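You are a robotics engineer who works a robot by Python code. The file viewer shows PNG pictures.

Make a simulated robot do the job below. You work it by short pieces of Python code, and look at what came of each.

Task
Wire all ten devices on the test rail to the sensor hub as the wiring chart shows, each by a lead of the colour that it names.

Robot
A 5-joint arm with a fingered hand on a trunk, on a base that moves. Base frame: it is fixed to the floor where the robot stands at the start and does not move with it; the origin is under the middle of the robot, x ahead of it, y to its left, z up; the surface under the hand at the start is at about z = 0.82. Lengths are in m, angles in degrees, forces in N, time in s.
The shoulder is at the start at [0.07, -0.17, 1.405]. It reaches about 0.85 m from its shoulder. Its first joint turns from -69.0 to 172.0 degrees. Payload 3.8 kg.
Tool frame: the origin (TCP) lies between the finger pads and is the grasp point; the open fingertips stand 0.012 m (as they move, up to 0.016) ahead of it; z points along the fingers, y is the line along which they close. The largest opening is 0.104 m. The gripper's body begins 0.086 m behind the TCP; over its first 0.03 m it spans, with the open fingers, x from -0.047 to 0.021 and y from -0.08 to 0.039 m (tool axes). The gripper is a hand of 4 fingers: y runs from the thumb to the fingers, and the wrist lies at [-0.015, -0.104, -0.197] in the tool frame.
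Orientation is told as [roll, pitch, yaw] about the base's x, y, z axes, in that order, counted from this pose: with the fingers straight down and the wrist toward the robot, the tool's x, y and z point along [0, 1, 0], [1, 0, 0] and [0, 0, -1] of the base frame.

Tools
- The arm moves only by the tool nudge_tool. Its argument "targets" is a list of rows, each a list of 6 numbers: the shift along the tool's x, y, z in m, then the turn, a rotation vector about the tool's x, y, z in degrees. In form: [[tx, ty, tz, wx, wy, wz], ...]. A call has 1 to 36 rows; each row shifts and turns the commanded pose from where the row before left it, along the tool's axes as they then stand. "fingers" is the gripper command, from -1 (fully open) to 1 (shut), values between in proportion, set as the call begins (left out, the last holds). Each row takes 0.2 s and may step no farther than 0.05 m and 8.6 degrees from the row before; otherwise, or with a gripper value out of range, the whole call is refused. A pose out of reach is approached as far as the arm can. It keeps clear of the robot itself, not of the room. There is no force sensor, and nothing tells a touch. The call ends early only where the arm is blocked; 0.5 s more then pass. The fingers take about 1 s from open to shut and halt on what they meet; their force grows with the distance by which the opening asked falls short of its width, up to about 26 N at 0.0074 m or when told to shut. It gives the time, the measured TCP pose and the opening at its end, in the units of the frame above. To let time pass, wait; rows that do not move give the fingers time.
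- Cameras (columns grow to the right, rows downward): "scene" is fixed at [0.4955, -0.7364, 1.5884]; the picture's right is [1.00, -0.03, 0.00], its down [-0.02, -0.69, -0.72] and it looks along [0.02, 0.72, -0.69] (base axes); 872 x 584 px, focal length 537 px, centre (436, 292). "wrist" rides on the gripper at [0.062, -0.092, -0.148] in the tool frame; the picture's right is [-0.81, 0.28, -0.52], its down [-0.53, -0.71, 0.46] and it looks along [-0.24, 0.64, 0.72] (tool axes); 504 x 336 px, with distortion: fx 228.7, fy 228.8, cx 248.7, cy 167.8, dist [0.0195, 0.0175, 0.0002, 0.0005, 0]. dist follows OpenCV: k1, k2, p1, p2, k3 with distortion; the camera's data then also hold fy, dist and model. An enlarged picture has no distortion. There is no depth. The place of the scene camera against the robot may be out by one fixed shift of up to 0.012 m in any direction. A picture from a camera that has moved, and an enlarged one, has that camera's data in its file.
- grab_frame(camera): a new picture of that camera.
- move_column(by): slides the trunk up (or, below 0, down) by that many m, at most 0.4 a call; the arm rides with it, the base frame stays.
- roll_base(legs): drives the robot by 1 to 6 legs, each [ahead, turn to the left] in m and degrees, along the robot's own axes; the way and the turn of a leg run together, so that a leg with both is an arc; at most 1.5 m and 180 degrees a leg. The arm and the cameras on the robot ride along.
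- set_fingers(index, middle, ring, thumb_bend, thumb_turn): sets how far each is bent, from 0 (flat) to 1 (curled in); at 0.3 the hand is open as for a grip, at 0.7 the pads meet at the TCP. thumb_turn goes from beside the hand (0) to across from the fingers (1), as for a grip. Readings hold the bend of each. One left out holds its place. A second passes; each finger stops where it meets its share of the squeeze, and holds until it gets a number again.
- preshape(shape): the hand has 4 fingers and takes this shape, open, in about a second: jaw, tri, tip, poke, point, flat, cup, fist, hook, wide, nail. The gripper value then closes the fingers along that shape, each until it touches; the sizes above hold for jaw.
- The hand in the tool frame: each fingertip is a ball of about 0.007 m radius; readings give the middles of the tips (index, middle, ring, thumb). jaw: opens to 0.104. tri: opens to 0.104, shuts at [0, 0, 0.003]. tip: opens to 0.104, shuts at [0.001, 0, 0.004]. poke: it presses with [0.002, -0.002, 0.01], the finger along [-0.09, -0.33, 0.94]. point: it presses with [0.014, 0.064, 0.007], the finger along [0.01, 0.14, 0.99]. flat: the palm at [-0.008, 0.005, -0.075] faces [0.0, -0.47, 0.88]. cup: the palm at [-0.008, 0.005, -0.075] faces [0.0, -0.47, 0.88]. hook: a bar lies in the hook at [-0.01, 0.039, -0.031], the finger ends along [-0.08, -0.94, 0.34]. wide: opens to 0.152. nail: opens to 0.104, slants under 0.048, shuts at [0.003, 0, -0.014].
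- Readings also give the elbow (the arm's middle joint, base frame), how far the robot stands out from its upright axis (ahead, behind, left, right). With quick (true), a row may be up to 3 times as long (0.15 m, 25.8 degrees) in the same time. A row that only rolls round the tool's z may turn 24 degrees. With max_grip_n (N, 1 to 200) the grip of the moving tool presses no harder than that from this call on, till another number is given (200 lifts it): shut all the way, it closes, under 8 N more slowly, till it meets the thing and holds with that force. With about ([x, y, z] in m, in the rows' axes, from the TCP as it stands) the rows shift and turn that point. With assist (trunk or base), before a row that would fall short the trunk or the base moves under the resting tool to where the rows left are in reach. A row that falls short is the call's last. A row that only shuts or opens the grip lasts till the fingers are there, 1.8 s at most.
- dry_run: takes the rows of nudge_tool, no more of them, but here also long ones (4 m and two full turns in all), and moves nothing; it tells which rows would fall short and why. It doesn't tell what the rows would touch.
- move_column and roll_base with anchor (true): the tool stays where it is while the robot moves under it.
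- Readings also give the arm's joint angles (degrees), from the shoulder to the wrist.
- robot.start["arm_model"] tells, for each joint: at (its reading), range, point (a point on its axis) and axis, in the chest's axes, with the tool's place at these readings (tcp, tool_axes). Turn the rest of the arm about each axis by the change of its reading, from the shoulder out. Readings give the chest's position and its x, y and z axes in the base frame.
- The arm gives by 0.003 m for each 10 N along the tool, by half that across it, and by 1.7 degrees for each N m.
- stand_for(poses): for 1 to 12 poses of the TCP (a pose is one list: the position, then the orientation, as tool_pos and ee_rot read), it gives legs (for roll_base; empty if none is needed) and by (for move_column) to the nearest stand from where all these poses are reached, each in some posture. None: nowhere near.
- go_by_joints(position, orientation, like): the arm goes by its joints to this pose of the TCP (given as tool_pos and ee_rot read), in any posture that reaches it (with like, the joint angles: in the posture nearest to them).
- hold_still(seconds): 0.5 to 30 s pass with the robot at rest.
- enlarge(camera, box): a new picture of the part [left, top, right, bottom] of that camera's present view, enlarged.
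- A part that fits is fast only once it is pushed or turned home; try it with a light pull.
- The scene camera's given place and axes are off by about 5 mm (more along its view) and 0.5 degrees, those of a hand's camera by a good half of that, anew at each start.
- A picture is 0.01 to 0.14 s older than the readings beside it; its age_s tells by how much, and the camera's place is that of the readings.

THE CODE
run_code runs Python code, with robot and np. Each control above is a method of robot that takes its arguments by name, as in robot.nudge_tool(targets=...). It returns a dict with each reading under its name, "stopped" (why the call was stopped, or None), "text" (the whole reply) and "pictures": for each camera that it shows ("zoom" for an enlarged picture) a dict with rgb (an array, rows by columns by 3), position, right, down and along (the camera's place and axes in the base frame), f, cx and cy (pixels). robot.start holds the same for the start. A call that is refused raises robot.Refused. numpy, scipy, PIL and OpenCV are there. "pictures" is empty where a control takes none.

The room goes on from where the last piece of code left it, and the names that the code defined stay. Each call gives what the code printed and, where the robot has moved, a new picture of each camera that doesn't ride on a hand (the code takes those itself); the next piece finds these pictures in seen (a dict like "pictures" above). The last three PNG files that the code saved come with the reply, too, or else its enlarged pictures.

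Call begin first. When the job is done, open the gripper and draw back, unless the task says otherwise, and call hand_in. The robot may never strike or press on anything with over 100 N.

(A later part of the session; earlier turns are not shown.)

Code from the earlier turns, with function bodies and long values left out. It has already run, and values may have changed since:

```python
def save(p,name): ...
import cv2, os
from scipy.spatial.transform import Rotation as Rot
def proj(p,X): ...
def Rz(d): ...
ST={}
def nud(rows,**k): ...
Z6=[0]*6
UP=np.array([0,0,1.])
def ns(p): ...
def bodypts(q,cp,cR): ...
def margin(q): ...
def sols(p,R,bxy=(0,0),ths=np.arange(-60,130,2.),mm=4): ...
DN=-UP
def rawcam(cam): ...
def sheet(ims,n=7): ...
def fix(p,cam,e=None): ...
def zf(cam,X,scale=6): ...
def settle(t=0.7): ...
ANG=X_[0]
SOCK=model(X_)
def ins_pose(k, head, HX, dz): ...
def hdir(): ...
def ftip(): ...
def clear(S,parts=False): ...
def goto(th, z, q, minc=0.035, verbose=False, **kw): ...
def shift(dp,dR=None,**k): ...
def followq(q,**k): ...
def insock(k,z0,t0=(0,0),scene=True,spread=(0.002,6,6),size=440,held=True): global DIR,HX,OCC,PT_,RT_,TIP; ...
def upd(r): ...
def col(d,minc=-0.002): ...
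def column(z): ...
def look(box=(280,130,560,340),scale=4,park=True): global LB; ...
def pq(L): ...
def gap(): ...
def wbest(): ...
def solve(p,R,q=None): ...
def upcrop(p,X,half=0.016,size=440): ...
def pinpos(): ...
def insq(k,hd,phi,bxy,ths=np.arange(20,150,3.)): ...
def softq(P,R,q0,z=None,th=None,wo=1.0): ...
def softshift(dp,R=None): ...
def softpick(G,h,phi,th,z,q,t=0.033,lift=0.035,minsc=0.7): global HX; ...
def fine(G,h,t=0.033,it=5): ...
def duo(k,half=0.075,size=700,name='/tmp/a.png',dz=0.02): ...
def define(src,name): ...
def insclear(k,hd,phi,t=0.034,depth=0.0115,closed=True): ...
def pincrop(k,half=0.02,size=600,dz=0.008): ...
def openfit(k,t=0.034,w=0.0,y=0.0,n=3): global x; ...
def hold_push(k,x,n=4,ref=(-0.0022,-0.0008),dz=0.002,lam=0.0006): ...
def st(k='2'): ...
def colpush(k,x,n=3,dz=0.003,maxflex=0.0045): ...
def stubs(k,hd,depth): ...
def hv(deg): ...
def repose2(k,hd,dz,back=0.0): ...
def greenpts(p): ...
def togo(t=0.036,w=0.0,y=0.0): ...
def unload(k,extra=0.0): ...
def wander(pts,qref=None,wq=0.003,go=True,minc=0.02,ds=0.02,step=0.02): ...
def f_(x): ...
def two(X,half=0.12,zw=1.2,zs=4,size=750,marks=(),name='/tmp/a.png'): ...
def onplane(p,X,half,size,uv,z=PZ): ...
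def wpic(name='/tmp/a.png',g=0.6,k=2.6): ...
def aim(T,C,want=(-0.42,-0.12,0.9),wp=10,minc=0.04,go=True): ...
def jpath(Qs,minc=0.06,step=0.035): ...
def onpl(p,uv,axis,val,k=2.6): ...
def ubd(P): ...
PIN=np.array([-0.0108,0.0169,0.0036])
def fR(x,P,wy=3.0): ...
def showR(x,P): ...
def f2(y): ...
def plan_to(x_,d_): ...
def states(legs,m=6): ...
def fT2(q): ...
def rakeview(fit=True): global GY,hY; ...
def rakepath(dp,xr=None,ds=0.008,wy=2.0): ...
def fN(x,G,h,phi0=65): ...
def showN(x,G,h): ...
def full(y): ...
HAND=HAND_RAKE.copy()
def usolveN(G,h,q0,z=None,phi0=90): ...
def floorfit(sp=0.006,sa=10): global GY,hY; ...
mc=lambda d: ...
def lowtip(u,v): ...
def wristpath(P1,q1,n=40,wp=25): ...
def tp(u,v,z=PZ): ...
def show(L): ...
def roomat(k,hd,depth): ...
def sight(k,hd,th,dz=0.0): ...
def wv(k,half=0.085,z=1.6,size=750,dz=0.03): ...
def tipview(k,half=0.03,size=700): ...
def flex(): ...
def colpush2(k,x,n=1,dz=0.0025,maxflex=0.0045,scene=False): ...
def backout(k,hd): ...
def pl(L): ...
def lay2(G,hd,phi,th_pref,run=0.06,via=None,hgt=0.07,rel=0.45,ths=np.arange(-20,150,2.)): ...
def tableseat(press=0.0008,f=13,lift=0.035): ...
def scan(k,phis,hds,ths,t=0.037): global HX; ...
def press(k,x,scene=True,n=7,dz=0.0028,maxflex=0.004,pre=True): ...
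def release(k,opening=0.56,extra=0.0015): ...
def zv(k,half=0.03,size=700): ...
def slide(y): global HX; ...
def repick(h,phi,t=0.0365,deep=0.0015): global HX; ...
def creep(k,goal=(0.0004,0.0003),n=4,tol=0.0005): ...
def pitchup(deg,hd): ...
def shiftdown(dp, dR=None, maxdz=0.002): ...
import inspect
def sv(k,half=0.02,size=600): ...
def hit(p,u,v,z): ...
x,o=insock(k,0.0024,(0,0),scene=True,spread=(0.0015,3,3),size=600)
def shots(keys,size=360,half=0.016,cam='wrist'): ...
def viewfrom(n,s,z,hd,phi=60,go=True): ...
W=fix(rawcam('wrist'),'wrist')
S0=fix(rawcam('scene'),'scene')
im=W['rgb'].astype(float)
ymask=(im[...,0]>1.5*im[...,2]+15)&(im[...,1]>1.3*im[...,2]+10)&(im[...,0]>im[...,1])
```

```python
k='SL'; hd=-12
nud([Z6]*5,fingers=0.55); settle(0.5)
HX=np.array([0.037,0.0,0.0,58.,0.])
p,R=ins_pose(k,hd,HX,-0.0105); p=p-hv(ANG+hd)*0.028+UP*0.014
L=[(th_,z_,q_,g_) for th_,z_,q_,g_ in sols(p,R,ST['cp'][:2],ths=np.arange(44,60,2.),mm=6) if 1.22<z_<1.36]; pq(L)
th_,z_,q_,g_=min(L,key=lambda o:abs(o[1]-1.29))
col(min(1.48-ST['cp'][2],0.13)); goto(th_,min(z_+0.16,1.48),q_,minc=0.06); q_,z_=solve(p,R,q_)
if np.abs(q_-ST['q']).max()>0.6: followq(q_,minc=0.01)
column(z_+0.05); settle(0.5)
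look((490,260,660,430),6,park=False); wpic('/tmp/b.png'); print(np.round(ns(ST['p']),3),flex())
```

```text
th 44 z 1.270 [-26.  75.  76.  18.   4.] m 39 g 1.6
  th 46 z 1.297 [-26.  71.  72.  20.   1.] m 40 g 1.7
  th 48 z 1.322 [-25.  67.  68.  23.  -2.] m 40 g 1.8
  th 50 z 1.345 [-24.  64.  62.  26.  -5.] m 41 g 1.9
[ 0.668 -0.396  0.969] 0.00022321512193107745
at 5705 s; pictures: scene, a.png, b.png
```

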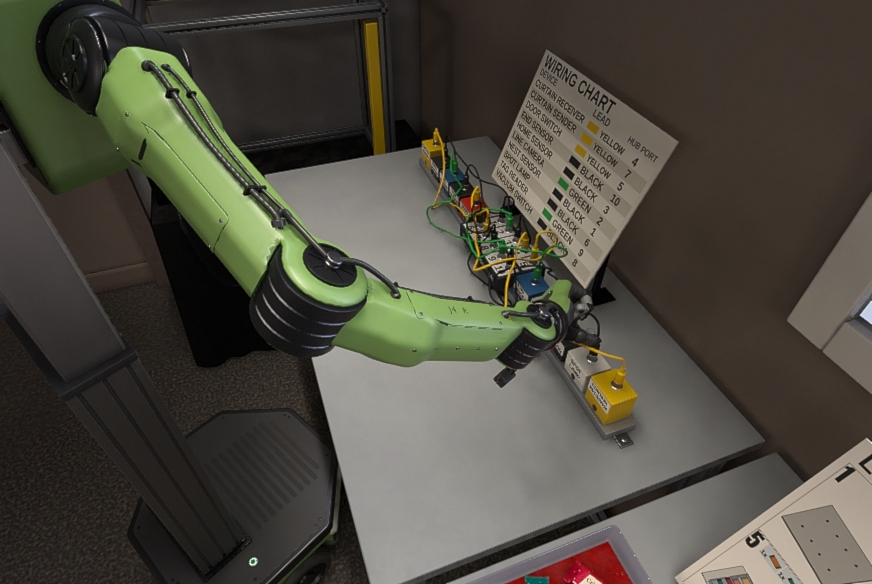

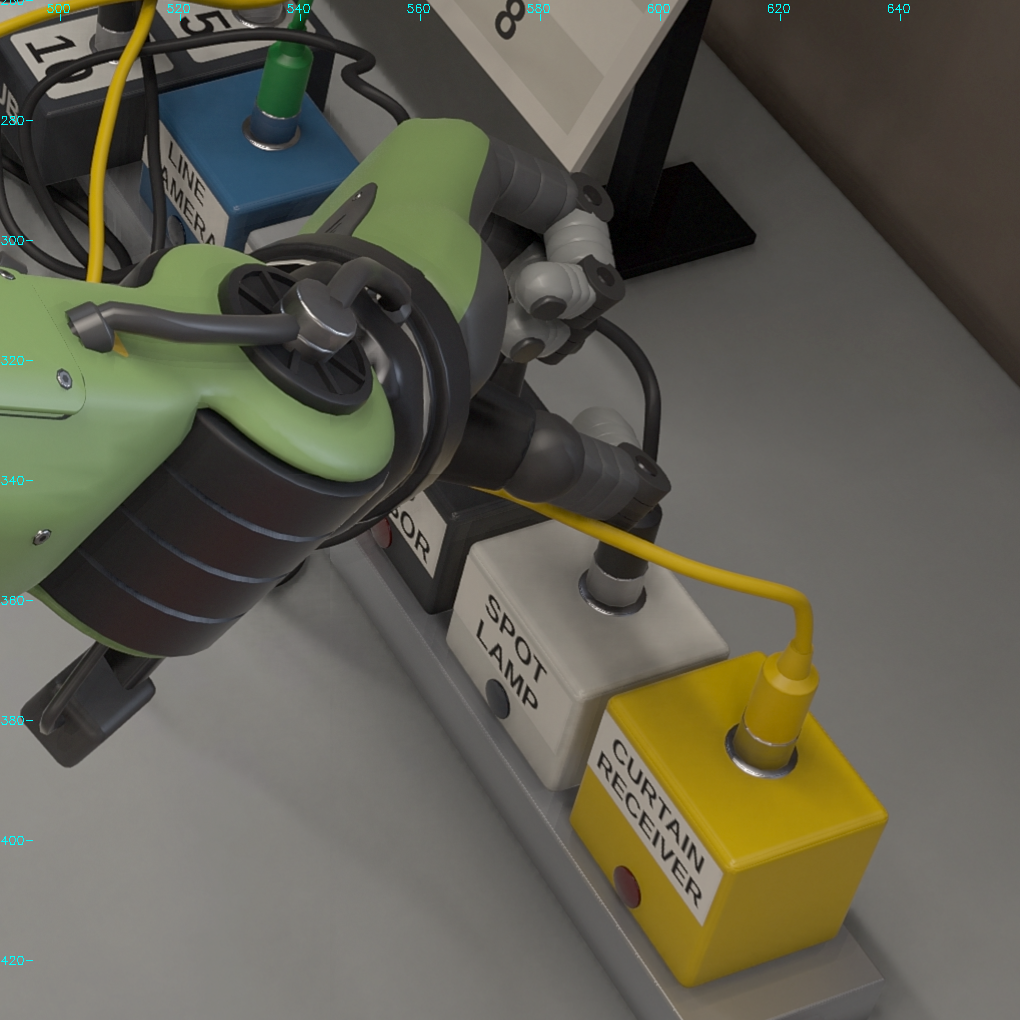

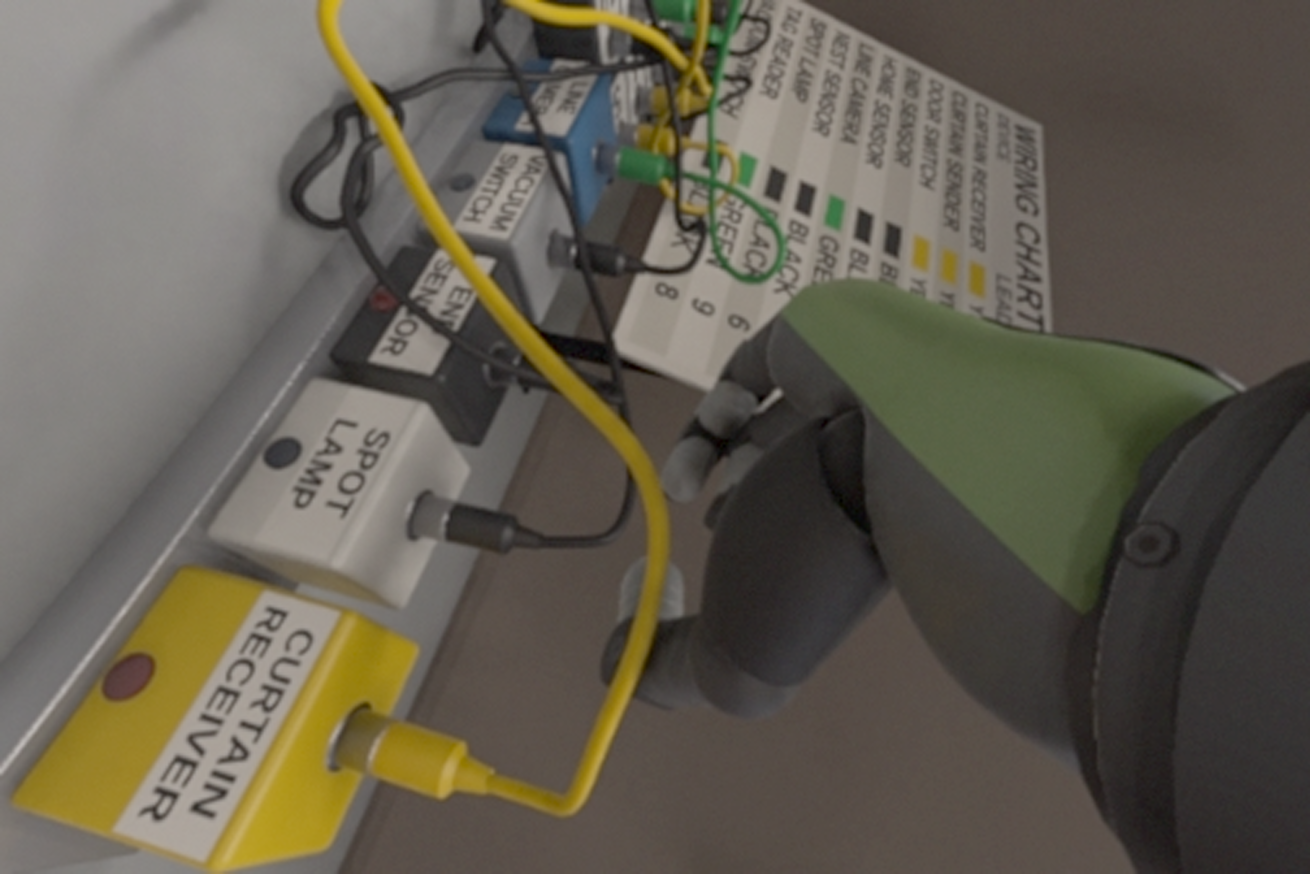

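```python
col(-0.025); settle(0.3); print(flex()); col(-0.025); settle(0.5); print(flex())
before=upcrop(zf('wrist',SOCK[k],6),SOCK[k]+UP*0.004,size=560)
x,o=insock(k,0.0105,(0,0),scene=False,spread=(0.001,3,3),size=560)
save(np.hstack([before,o[0]]),'/tmp/c.png'); print(np.round(ns(togo(0.037))*1000,1))
look((490,260,660,430),5,park=False); wpic('/tmp/b.png')
```

```text
Traceback (most recent call last):
  File "code735", line 1, in <module>
    col(-0.025); settle(0.3); print(flex()); col(-0.025); settle(0.5); print(flex())
                 ~~~~~~^^^^^
  File "code21", line 1, in settle
    def settle(t=0.7): return upd(robot.hold_still(seconds=t))
                                  ~~~~~~~~~~~~~~~~^^^^^^^^^^^
Refused: 0.3 is not a number from 0.5 to 30
at 5706 s; pictures: scene
```

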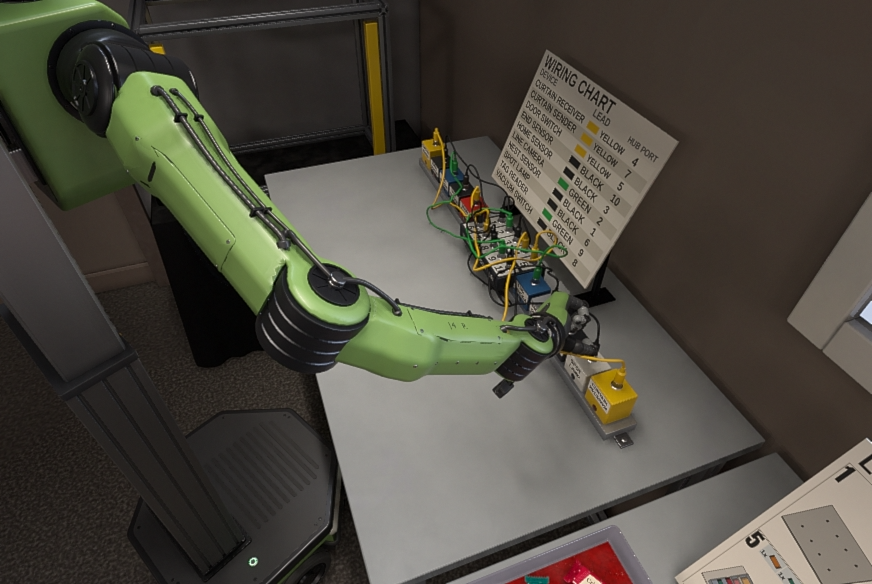

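```python
settle(0.5); print(flex()); col(-0.025); settle(0.5); print(flex())
before=upcrop(zf('wrist',SOCK[k],6),SOCK[k]+UP*0.004,size=560)
x,o=insock(k,0.0105,(0,0),scene=False,spread=(0.001,3,3),size=560)
save(np.hstack([before,o[0]]),'/tmp/c.png'); print(np.round(ns(togo(0.037))*1000,1))
look((490,260,660,430),5,park=False); wpic('/tmp/b.png')
```

```text
0.00022321512193107745
0.00020867611916108378
SL depth 9.8 tilt n 0.1 s -1.6 [0.72] HX [48.7 29.2  0.9 57.6 -1.6] tool [-15.6   3.6  33.3] [  1.8  19.4 -14.    2.4 -20.1 -15.2]
[ 28.8  -5.5 -11.6]
at 5708 s; pictures: scene, c.png, a.png, b.png
```

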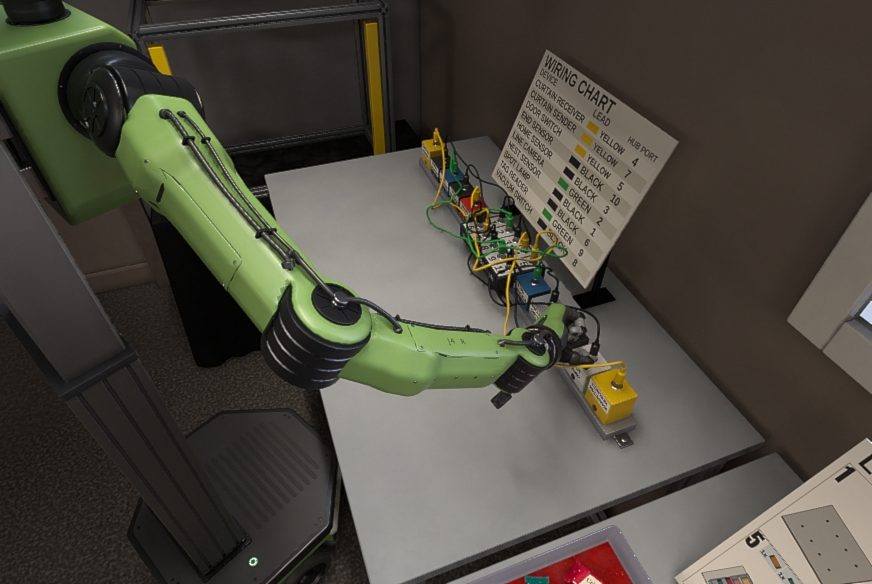

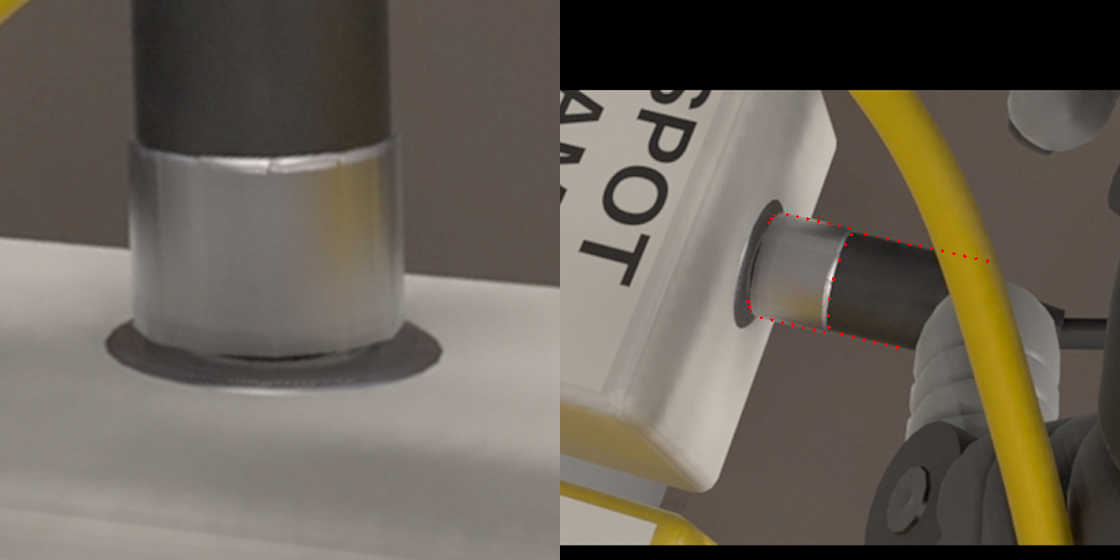

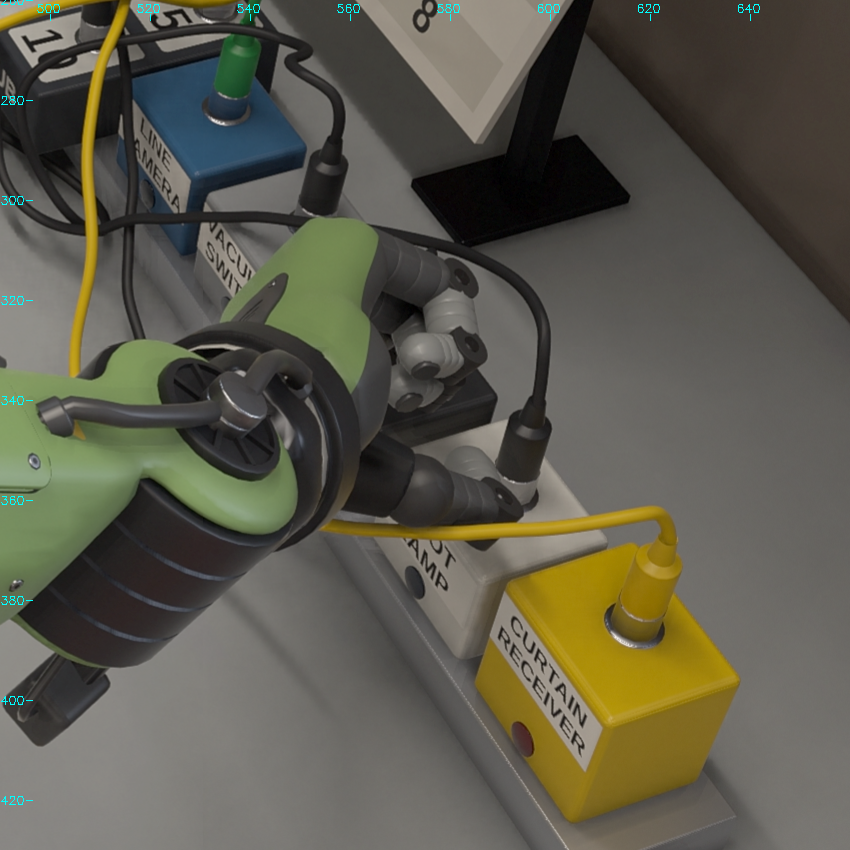

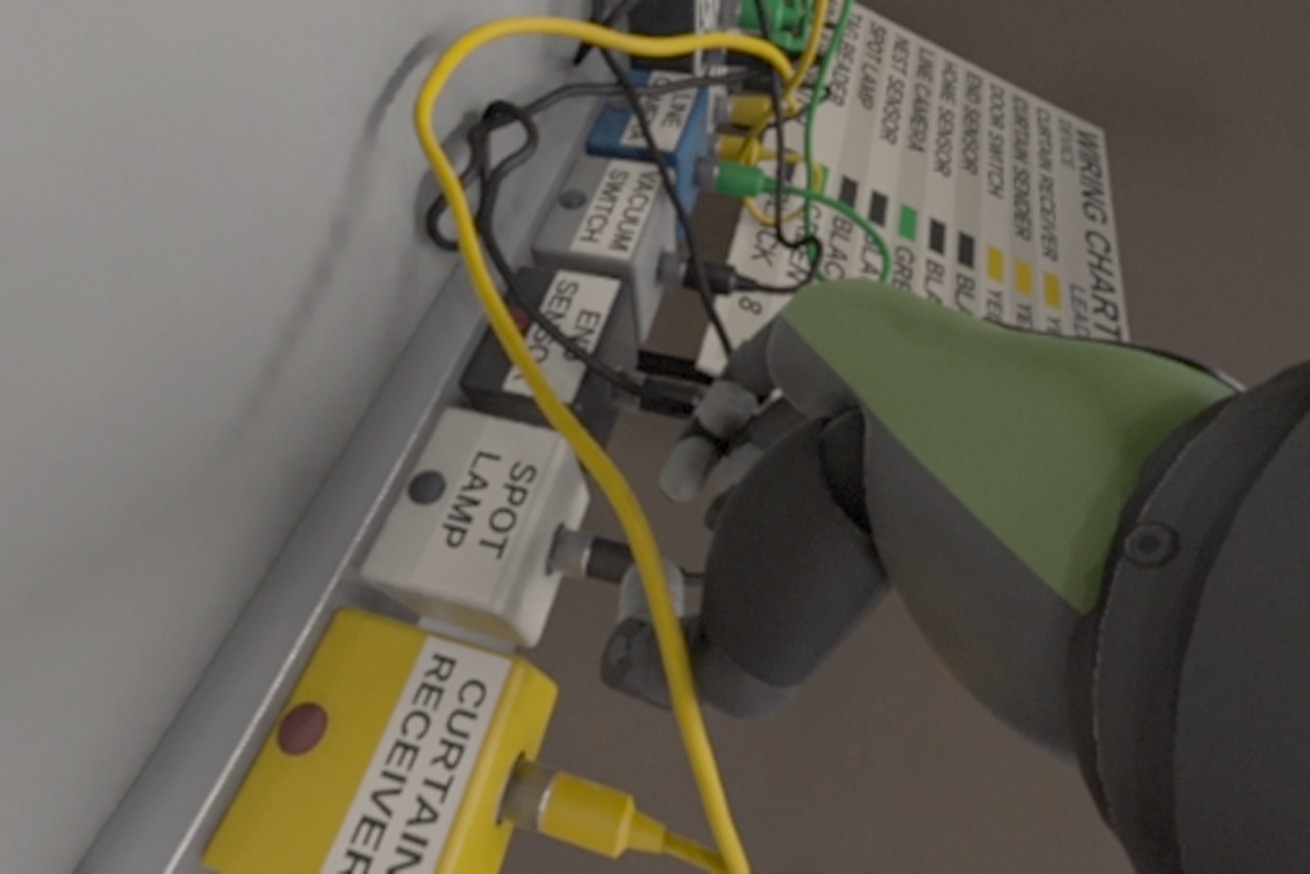

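```python
d=togo(0.037); shift(d*[0.6,0.6,0.5]); settle(0.5)
x,o=insock(k,0.0098,(0,0),scene=False,spread=(0.001,3,3),size=560); d=togo(0.037); print(np.round(ns(d)*1000,1))
shift(d); settle(0.5)
x,o=insock(k,0.0098,(0,0),scene=False,spread=(0.001,3,3),size=560); d=togo(0.037); print(np.round(ns(d)*1000,1),flex())
save(np.hstack([o[0],wv(k,size=560)]),'/tmp/c.png')
```

```text
SL depth 9.4 tilt n 1.9 s -1.2 [0.75] HX [42.4 11.6 -1.5 55.9 -0.9] tool [ 0.9  1.8 27.1] [  1.8  19.4 -14.    2.4 -20.1 -15.2]
[11.2 -4.  -4.9]
SL depth 9.5 tilt n 0.3 s 0.9 [0.8] HX [37.3  0.8  0.2 57.8  0.6] tool [12.4 -3.7 22.4] [  1.8  19.2 -14.2   2.4 -20.1 -15.2]
[ 0.8  0.  -0.3] 0.0005541454367034807
at 5712 s; pictures: scene, c.png
```

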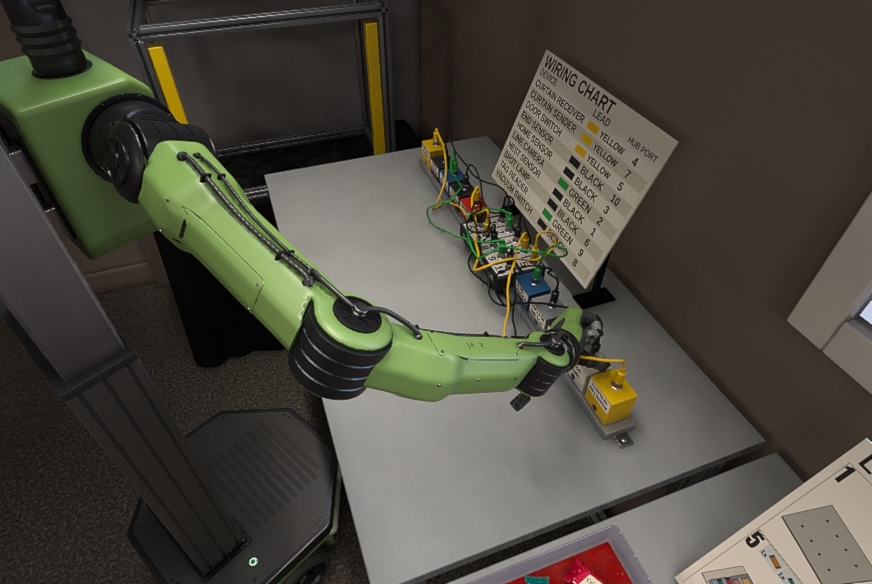

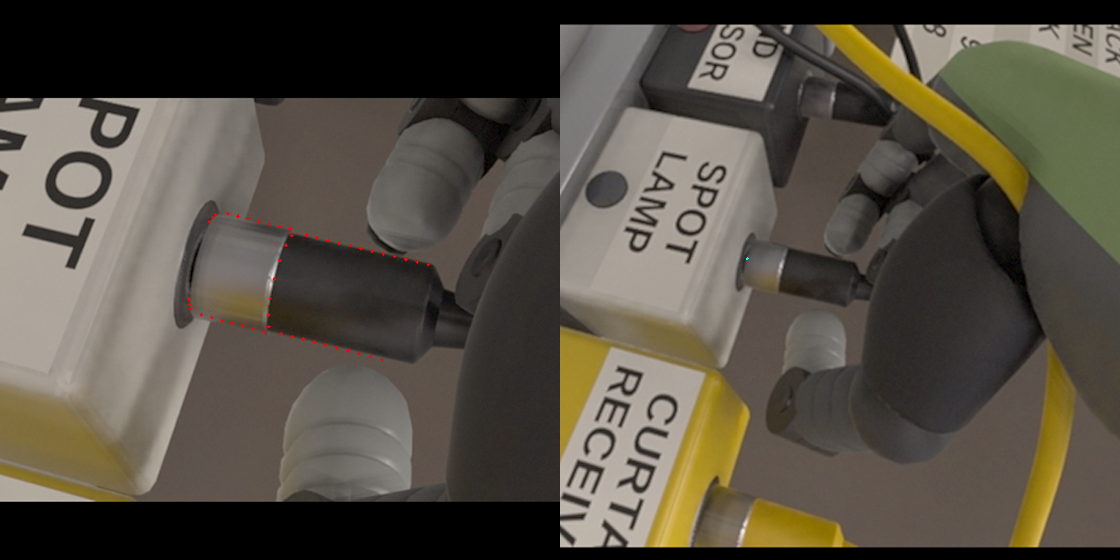

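```python
def gp(): return upcrop(zf('wrist',SOCK[k],6),SOCK[k]+UP*0.004,size=440)
ims=[gp()]
nud([Z6],fingers=1,max_grip_n=12); settle(0.5); nud([Z6],fingers=1,max_grip_n=200); settle(0.5); ims.append(gp()); print(gap(),flex())
x,o=insock(k,0.0098,(0,0),scene=False,spread=(0.001,3,3))
for i in range(5):
    col(-0.002); settle(0.5); ims.append(gp()); x,o=insock(k,x[0],x[1:3]*0.5,scene=False,spread=(0.0012,3,3)); print('  flex %.4f gap %.1f w %.1f'%(flex(),gap(),wbest()))
    if flex()>0.003 or gap()<19.5 or HX[0]<0.032: break
save(sheet(ims,4),'/tmp/b.png')
```

```text
22.2 0.00026990347069692886
SL depth 10.2 tilt n -1.4 s 0.7 [0.66] HX [36.9  1.7 -1.  59.5  0.3] tool [12.5 -1.8 21.2] [  4.5   9.8 -13.    2.  -12.4 -14.8]
SL depth 9.9 tilt n -1.1 s 0.3 [0.64] HX [36.7  1.6 -1.1 59.3 -0. ] tool [12.4 -1.6 21.5] [  4.5   9.8 -13.    2.  -12.4 -14.8]
  flex 0.0006 gap 22.2 w 1.3
SL depth 9.9 tilt n -1.1 s -0.2 [0.62] HX [36.3  1.6 -1.  59.2 -0.5] tool [12.4 -1.3 20.9] [  4.5   9.8 -13.    2.  -12.4 -14.8]
  flex 0.0012 gap 22.2 w 1.2
SL depth 10.5 tilt n -0.2 s -0.9 [0.62] HX [35.5  0.5 -1.7 58.1 -1. ] tool [13.  -0.3 19.5] [  4.5   9.8 -13.    1.3 -13.8 -15.2]
  flex 0.0016 gap 23.6 w 0.1
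SL depth 10.5 tilt n -0.3 s -0.8 [0.59] HX [35.2  0.3 -1.8 58.2 -0.9] tool [13.3 -0.3 19.3] [  4.5   9.8 -13.    1.3 -13.8 -15.2]
  flex 0.0024 gap 23.6 w 0.0
SL depth 10.4 tilt n 0.7 s 1.3 [0.54] HX [33.8  1.1 -1.6 57.7  1.3] tool [12.3 -2.  18. ] [  4.5   9.8 -13.   -0.7 -13.5 -16.2]
  flex 0.0029 gap 23.3 w 0.7
at 5720 s; pictures: scene, b.png
```

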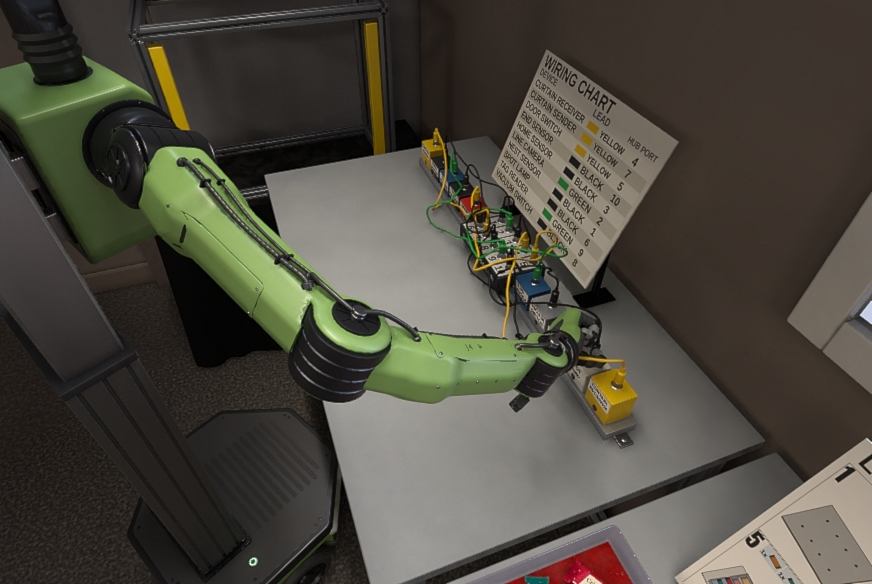

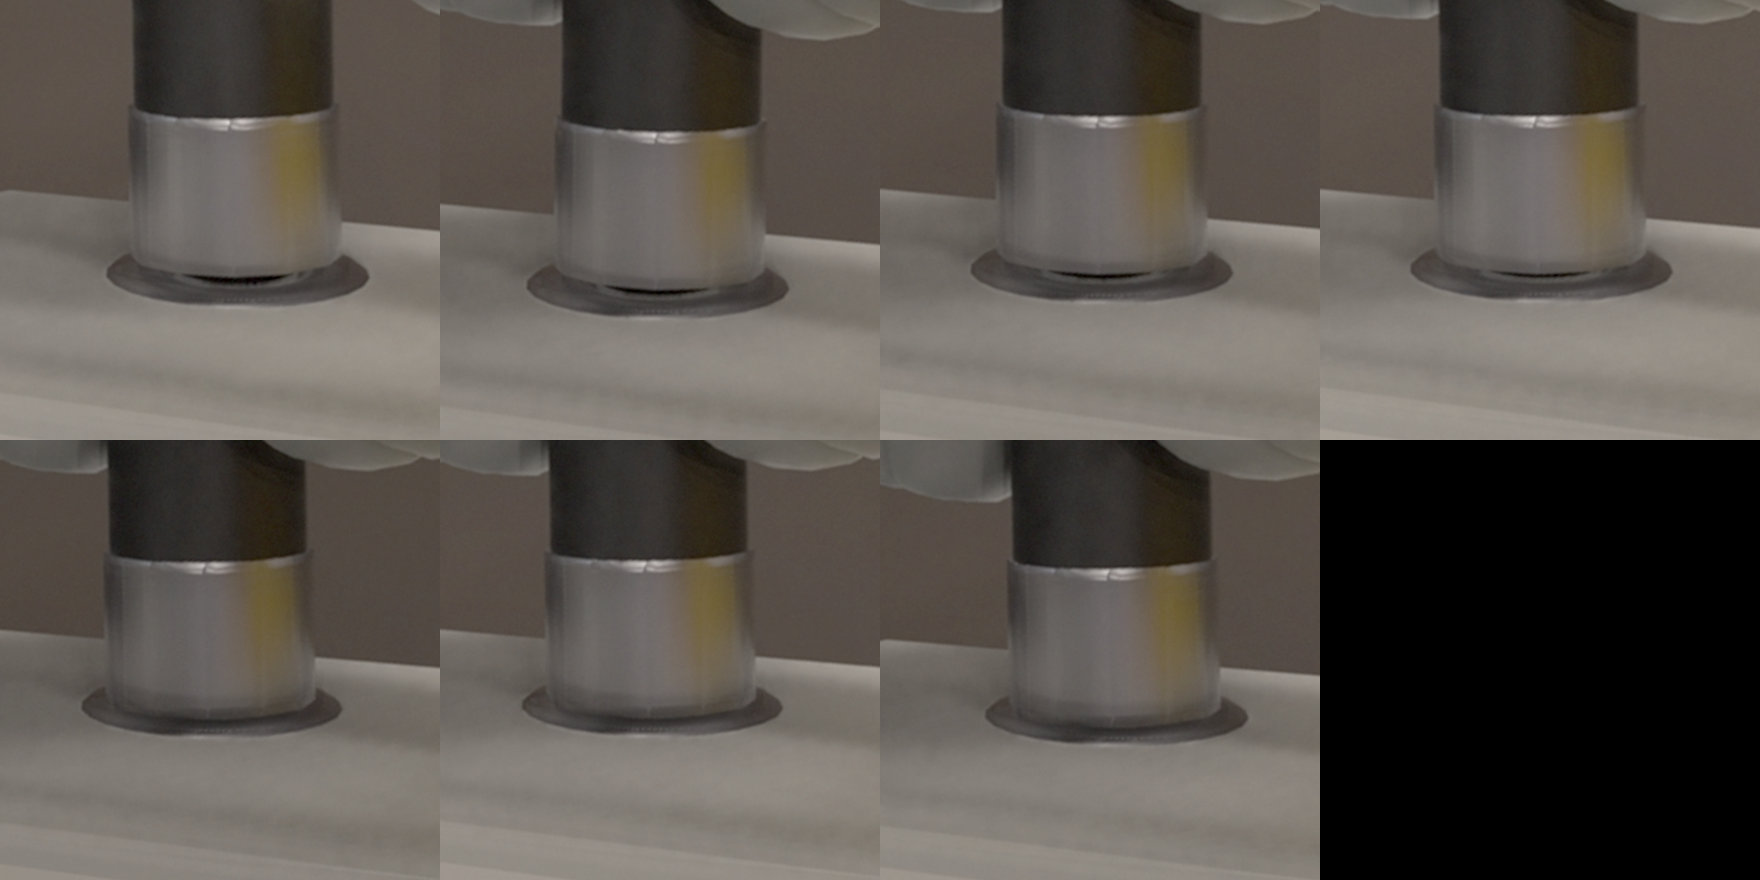

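```python
def release2(k,opening=0.56):
    for i in range(5):
        if flex()<0.0015: break
        col(0.002); settle(0.5)
    a=gp(); print('flex',flex())
    nud([Z6],fingers=1,max_grip_n=8)
    for f in (0.8,opening): nud([Z6]*2,fingers=f)
    settle(0.5); return [a,gp()]
ims=release2(k,0.56); print(flex(),ftip())
save(np.hstack(ims+[wv(k,size=440)]),'/tmp/b.png'); look((520,280,660,420),6,park=False)
```

```text
flex 0.0005464644450873553
0.0003861980576979332 [  2.   18.8 -12.1   2.9 -19.3 -14.9]
at 5728 s; pictures: scene, b.png, a.png
```

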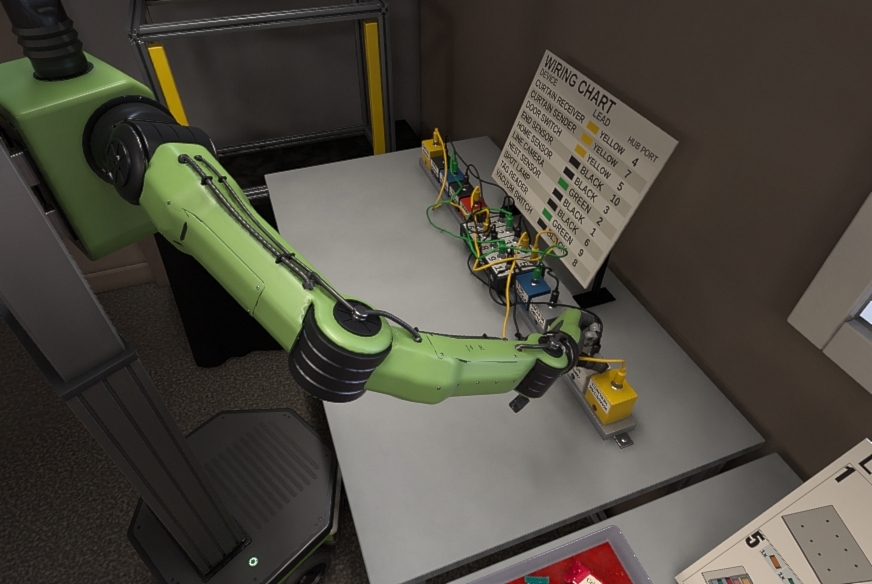

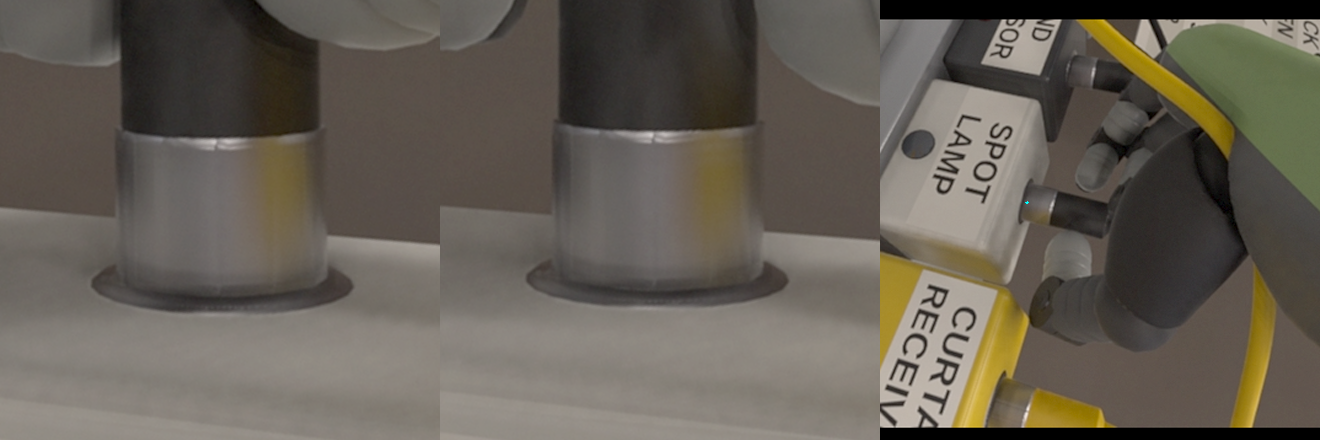

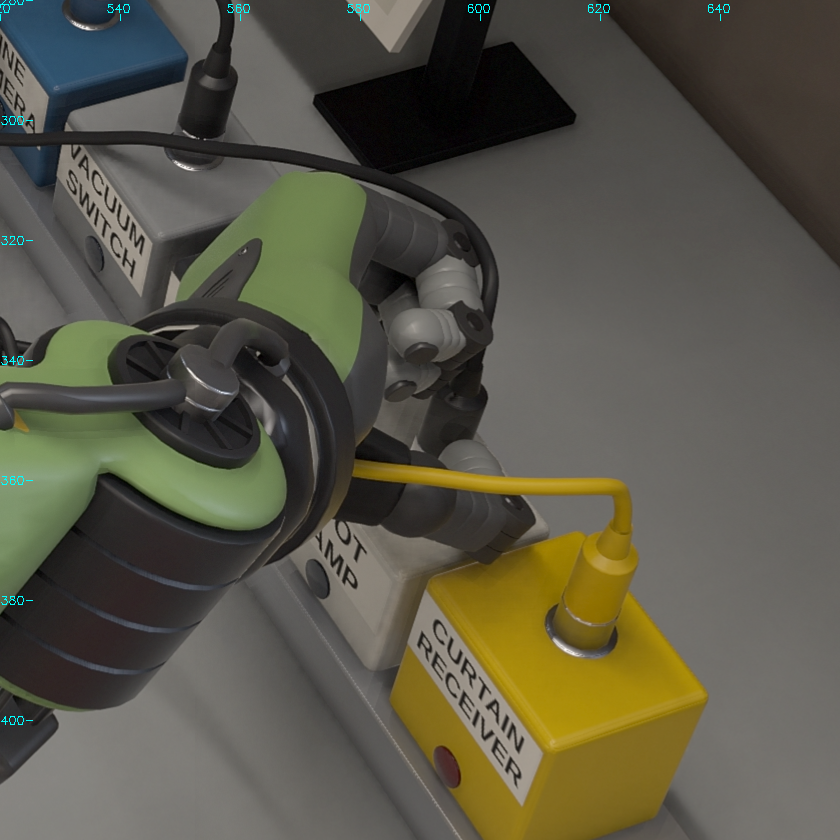

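```python
h=hdir(); shift(UP*0.006); shift(-h*0.014+UP*0.006); shift(-h*0.016+UP*0.008); settle(0.5)
i0=gp(); w1=wv(k,half=0.12,size=600); col(0.03); settle(0.5); w2=wv(k,half=0.12,size=600); print(flex())
save(np.hstack([cv2.resize(i0,(600,600)),w1,w2]),'/tmp/b.png'); look((490,260,660,430),5,park=False)
```

```text
0.00012070450508539514
at 5735 s; pictures: scene, b.png, a.png
```

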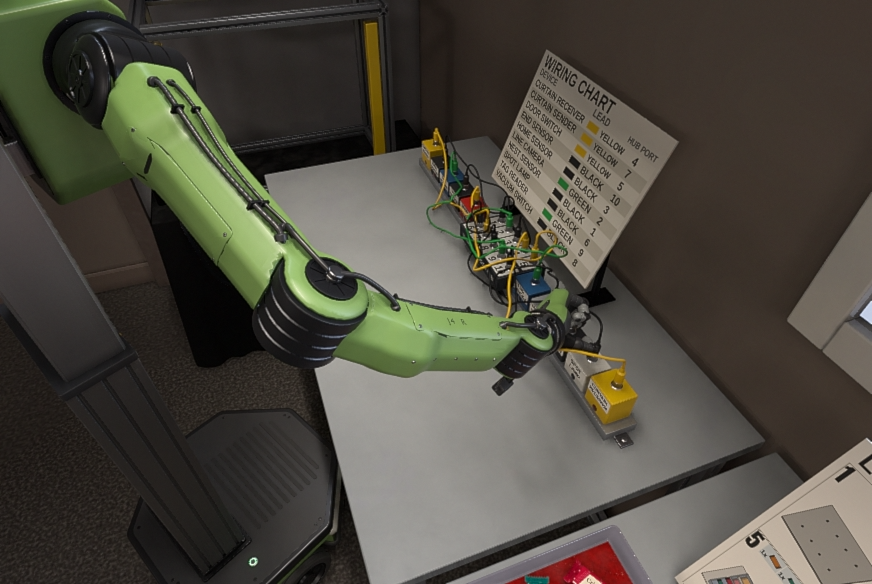

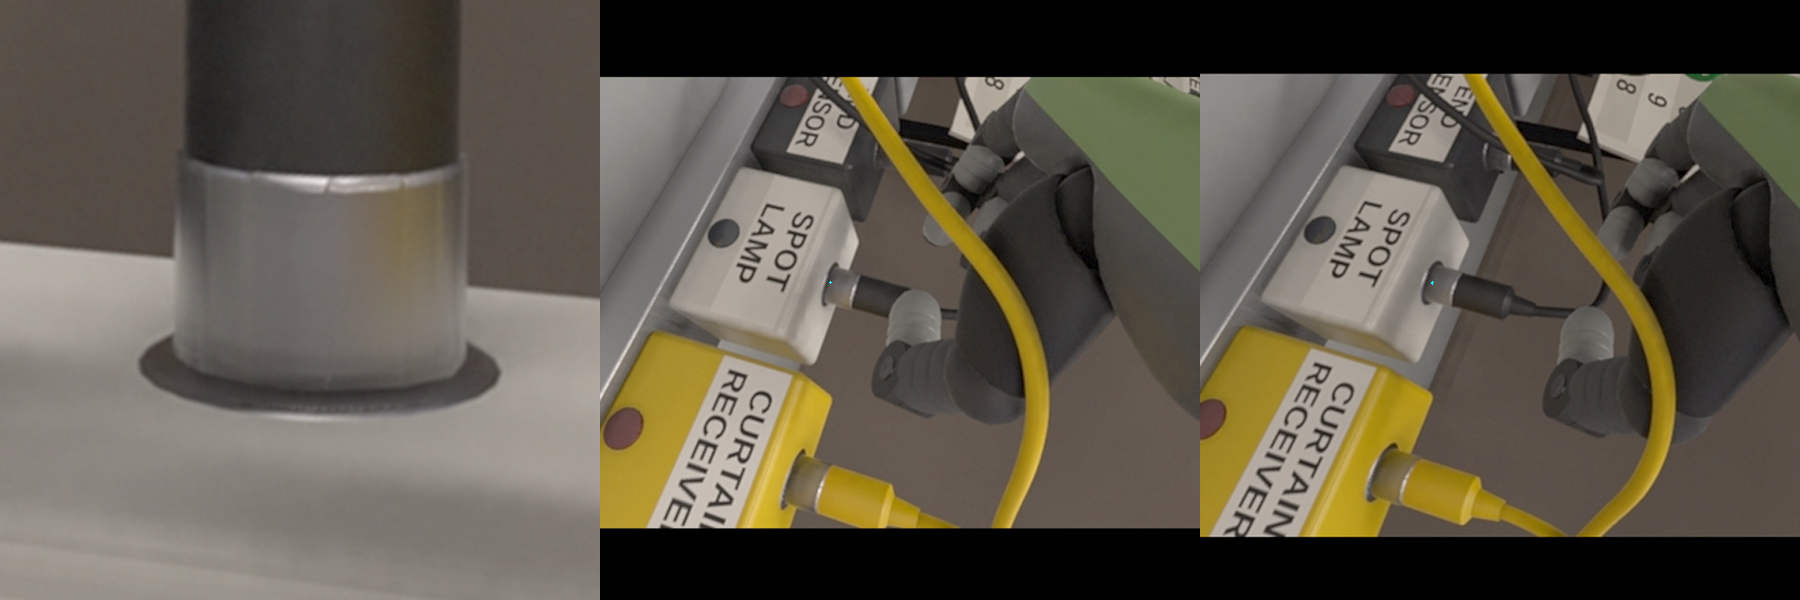

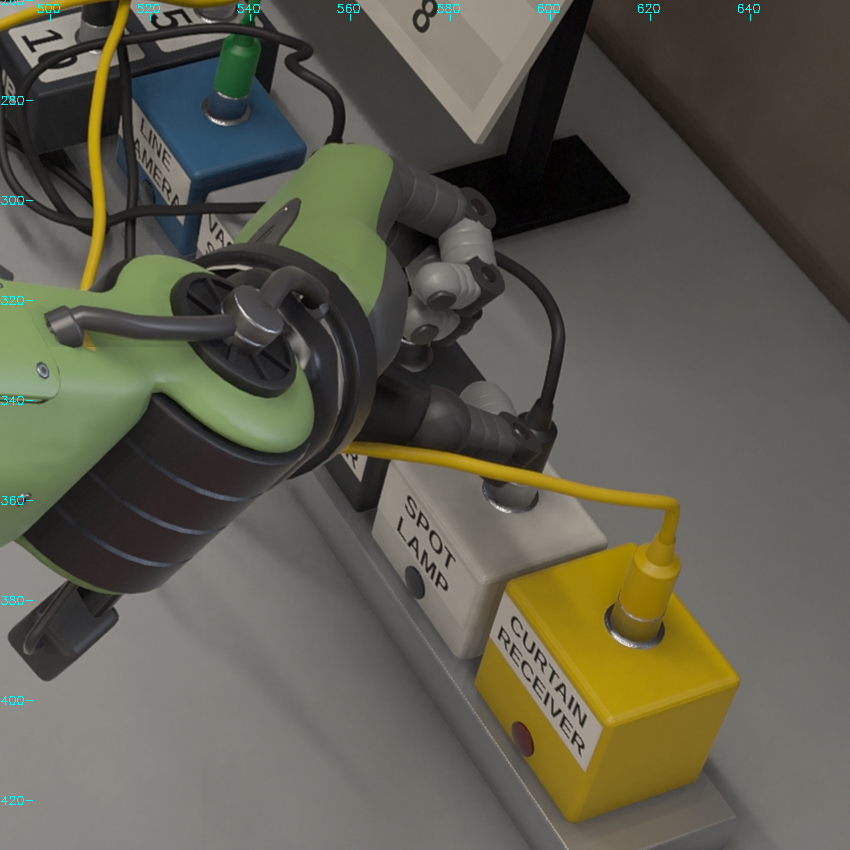

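```python
col(min(0.11,1.483-ST['cp'][2])); settle(0.5)
look((470,180,550,260),12)
print(np.round(HAND*1000)); print(PIN)
```

```text
[[   3.   18.  -14.    7.]
 [   2.  -18.  -14.    7.]
 [   3.   31.  -27.   10.]
 [   3.   37.  -47.   11.]
 [   4.   32.  -66.   12.]
 [   2.  -35.  -25.   10.]
 [   2.  -43.  -38.   11.]
 [   3.  -44.  -53.   13.]
 [   7.  -38.  -70.   16.]
 [   8.  -36.  -90.   18.]
 [ -10.   14.  -42.   11.]
 [ -10.   -4.  -47.    8.]
 [ -27.   13.  -48.   11.]
 [ -25.   -7.  -55.    8.]
 [ -26.   22.  -85.   19.]
 [   2.   22.  -85.   20.]
 [ -12.  -15. -115.   34.]
 [ -13.  -60. -145.   38.]
 [  66.  -94. -158.   22.]
 [ -15. -104. -197.   48.]]
[ 0.0025  0.     -0.0143]
at 5744 s; pictures: scene, a.png
```

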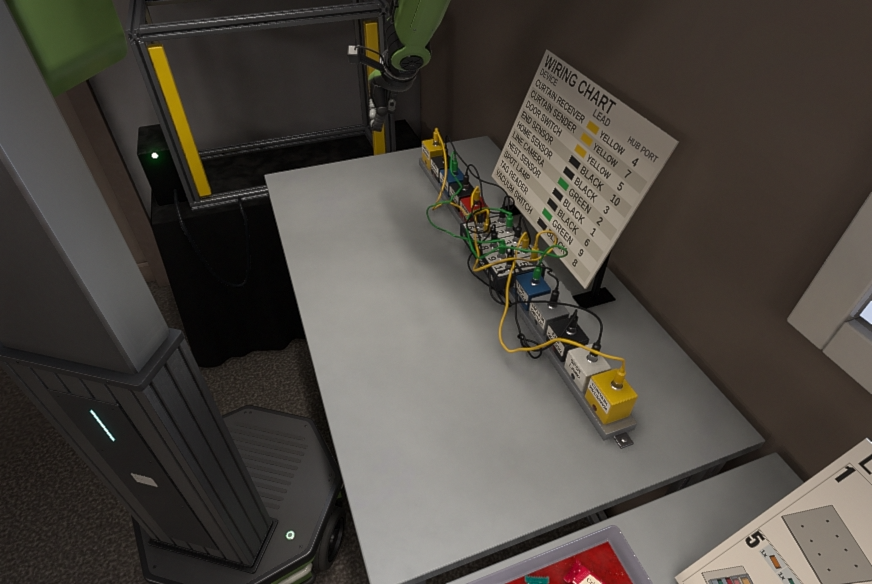

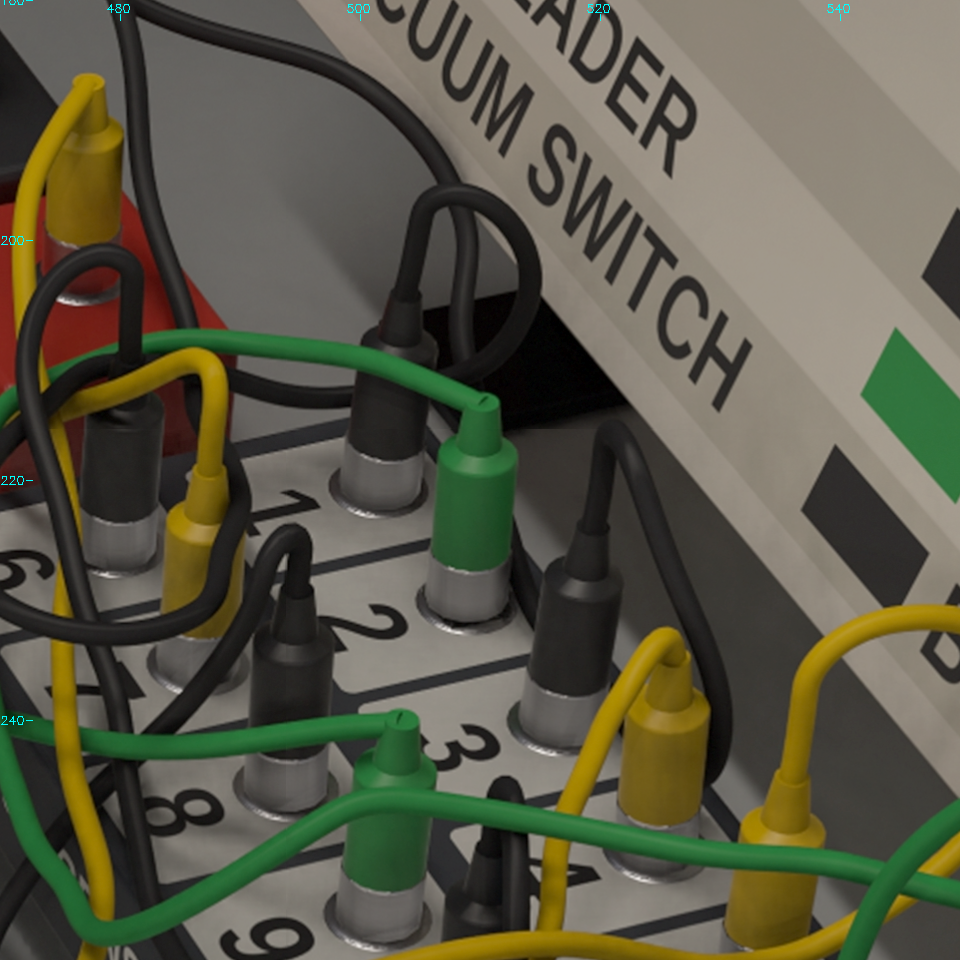

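```python
upd(robot.preshape(shape='poke')); settle(0.5)
FT=np.array(ST['r']['fingertips']); print(np.round(FT*1000,1))
FD=np.array([-0.09,-0.33,0.94]); FD/=np.linalg.norm(FD)
def Rpoke(yaw,lean):
    # y of the tool heads along yaw; the finger leans forward by 'lean' from straight down
    R=np.c_[hv(yaw+90),hv(yaw),DN]; w=R@FD; tg=DN*np.cos(np.radians(lean))+hv(yaw)*np.sin(np.radians(lean)); ax=np.cross(w,tg)
    return Rot.from_rotvec(ax/np.linalg.norm(ax)*np.arccos(w@tg)).as_matrix()@R
TOP=SOCK['2']+UP*0.051; BALL=FT[0]
for yaw in (0,15,30,45,60):
    for lean in (0,12):
        R=Rpoke(yaw,lean); p=TOP+UP*0.007-R@BALL
        L=[(th_,z_,q_,g_) for th_,z_,q_,g_ in sols(p,R,ST['cp'][:2],ths=np.arange(10,130,6.),mm=8) if 1.2<z_<1.41]
        print(yaw,lean,' '.join('%d:z%.2f,g%.1f,m%d,c%d'%(a,b,d,margin(c),1000*clear(bodypts(c,np.r_[ST['cp'][:2],b],Rz(a)))[2:].min()) for a,b,c,d in L))
```

```text
[[  2.   -0.7   3.2]
 [ -9.9  -4.6 -47.3]
 [-25.3  -6.8 -55.3]
 [  6.4  -3.  -40.8]]
0 0 70:z1.22,g1.6,m26,c18 76:z1.30,g2.5,m36,c18 82:z1.35,g3.1,m43,c18 88:z1.39,g3.6,m38,c18
0 12 82:z1.26,g2.3,m30,c9 88:z1.31,g2.7,m23,c9 94:z1.34,g2.9,m15,c9 100:z1.37,g3.1,m8,c9
15 0 58:z1.21,g1.9,m37,c17 64:z1.28,g3.8,m45,c17 70:z1.31,g5.9,m47,c17 76:z1.34,g7.9,m49,c17 82:z1.35,g7.7,m33,c17
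15 12 76:z1.26,g1.0,m9,c7
30 0 28:z1.37,g1.9,m17,c18 64:z1.24,g3.2,m11,c18 70:z1.26,g3.0,m17,c18 76:z1.32,g0.6,m32,c18 76:z1.34,g0.6,m39,c18
30 12 40:z1.37,g0.6,m30,c9 46:z1.31,g1.9,m39,c9 52:z1.29,g3.1,m50,c9 58:z1.26,g4.0,m45,c9 64:z1.23,g3.4,m39,c9
45 0 70:z1.26,g1.7,m30,c21 76:z1.36,g0.9,m39,c21
45 12 
60 0 70:z1.26,g1.7,m32,c22 76:z1.34,g1.6,m34,c22
60 12 70:z1.32,g1.1,m46,c13
at 5746 s; pictures: scene
```

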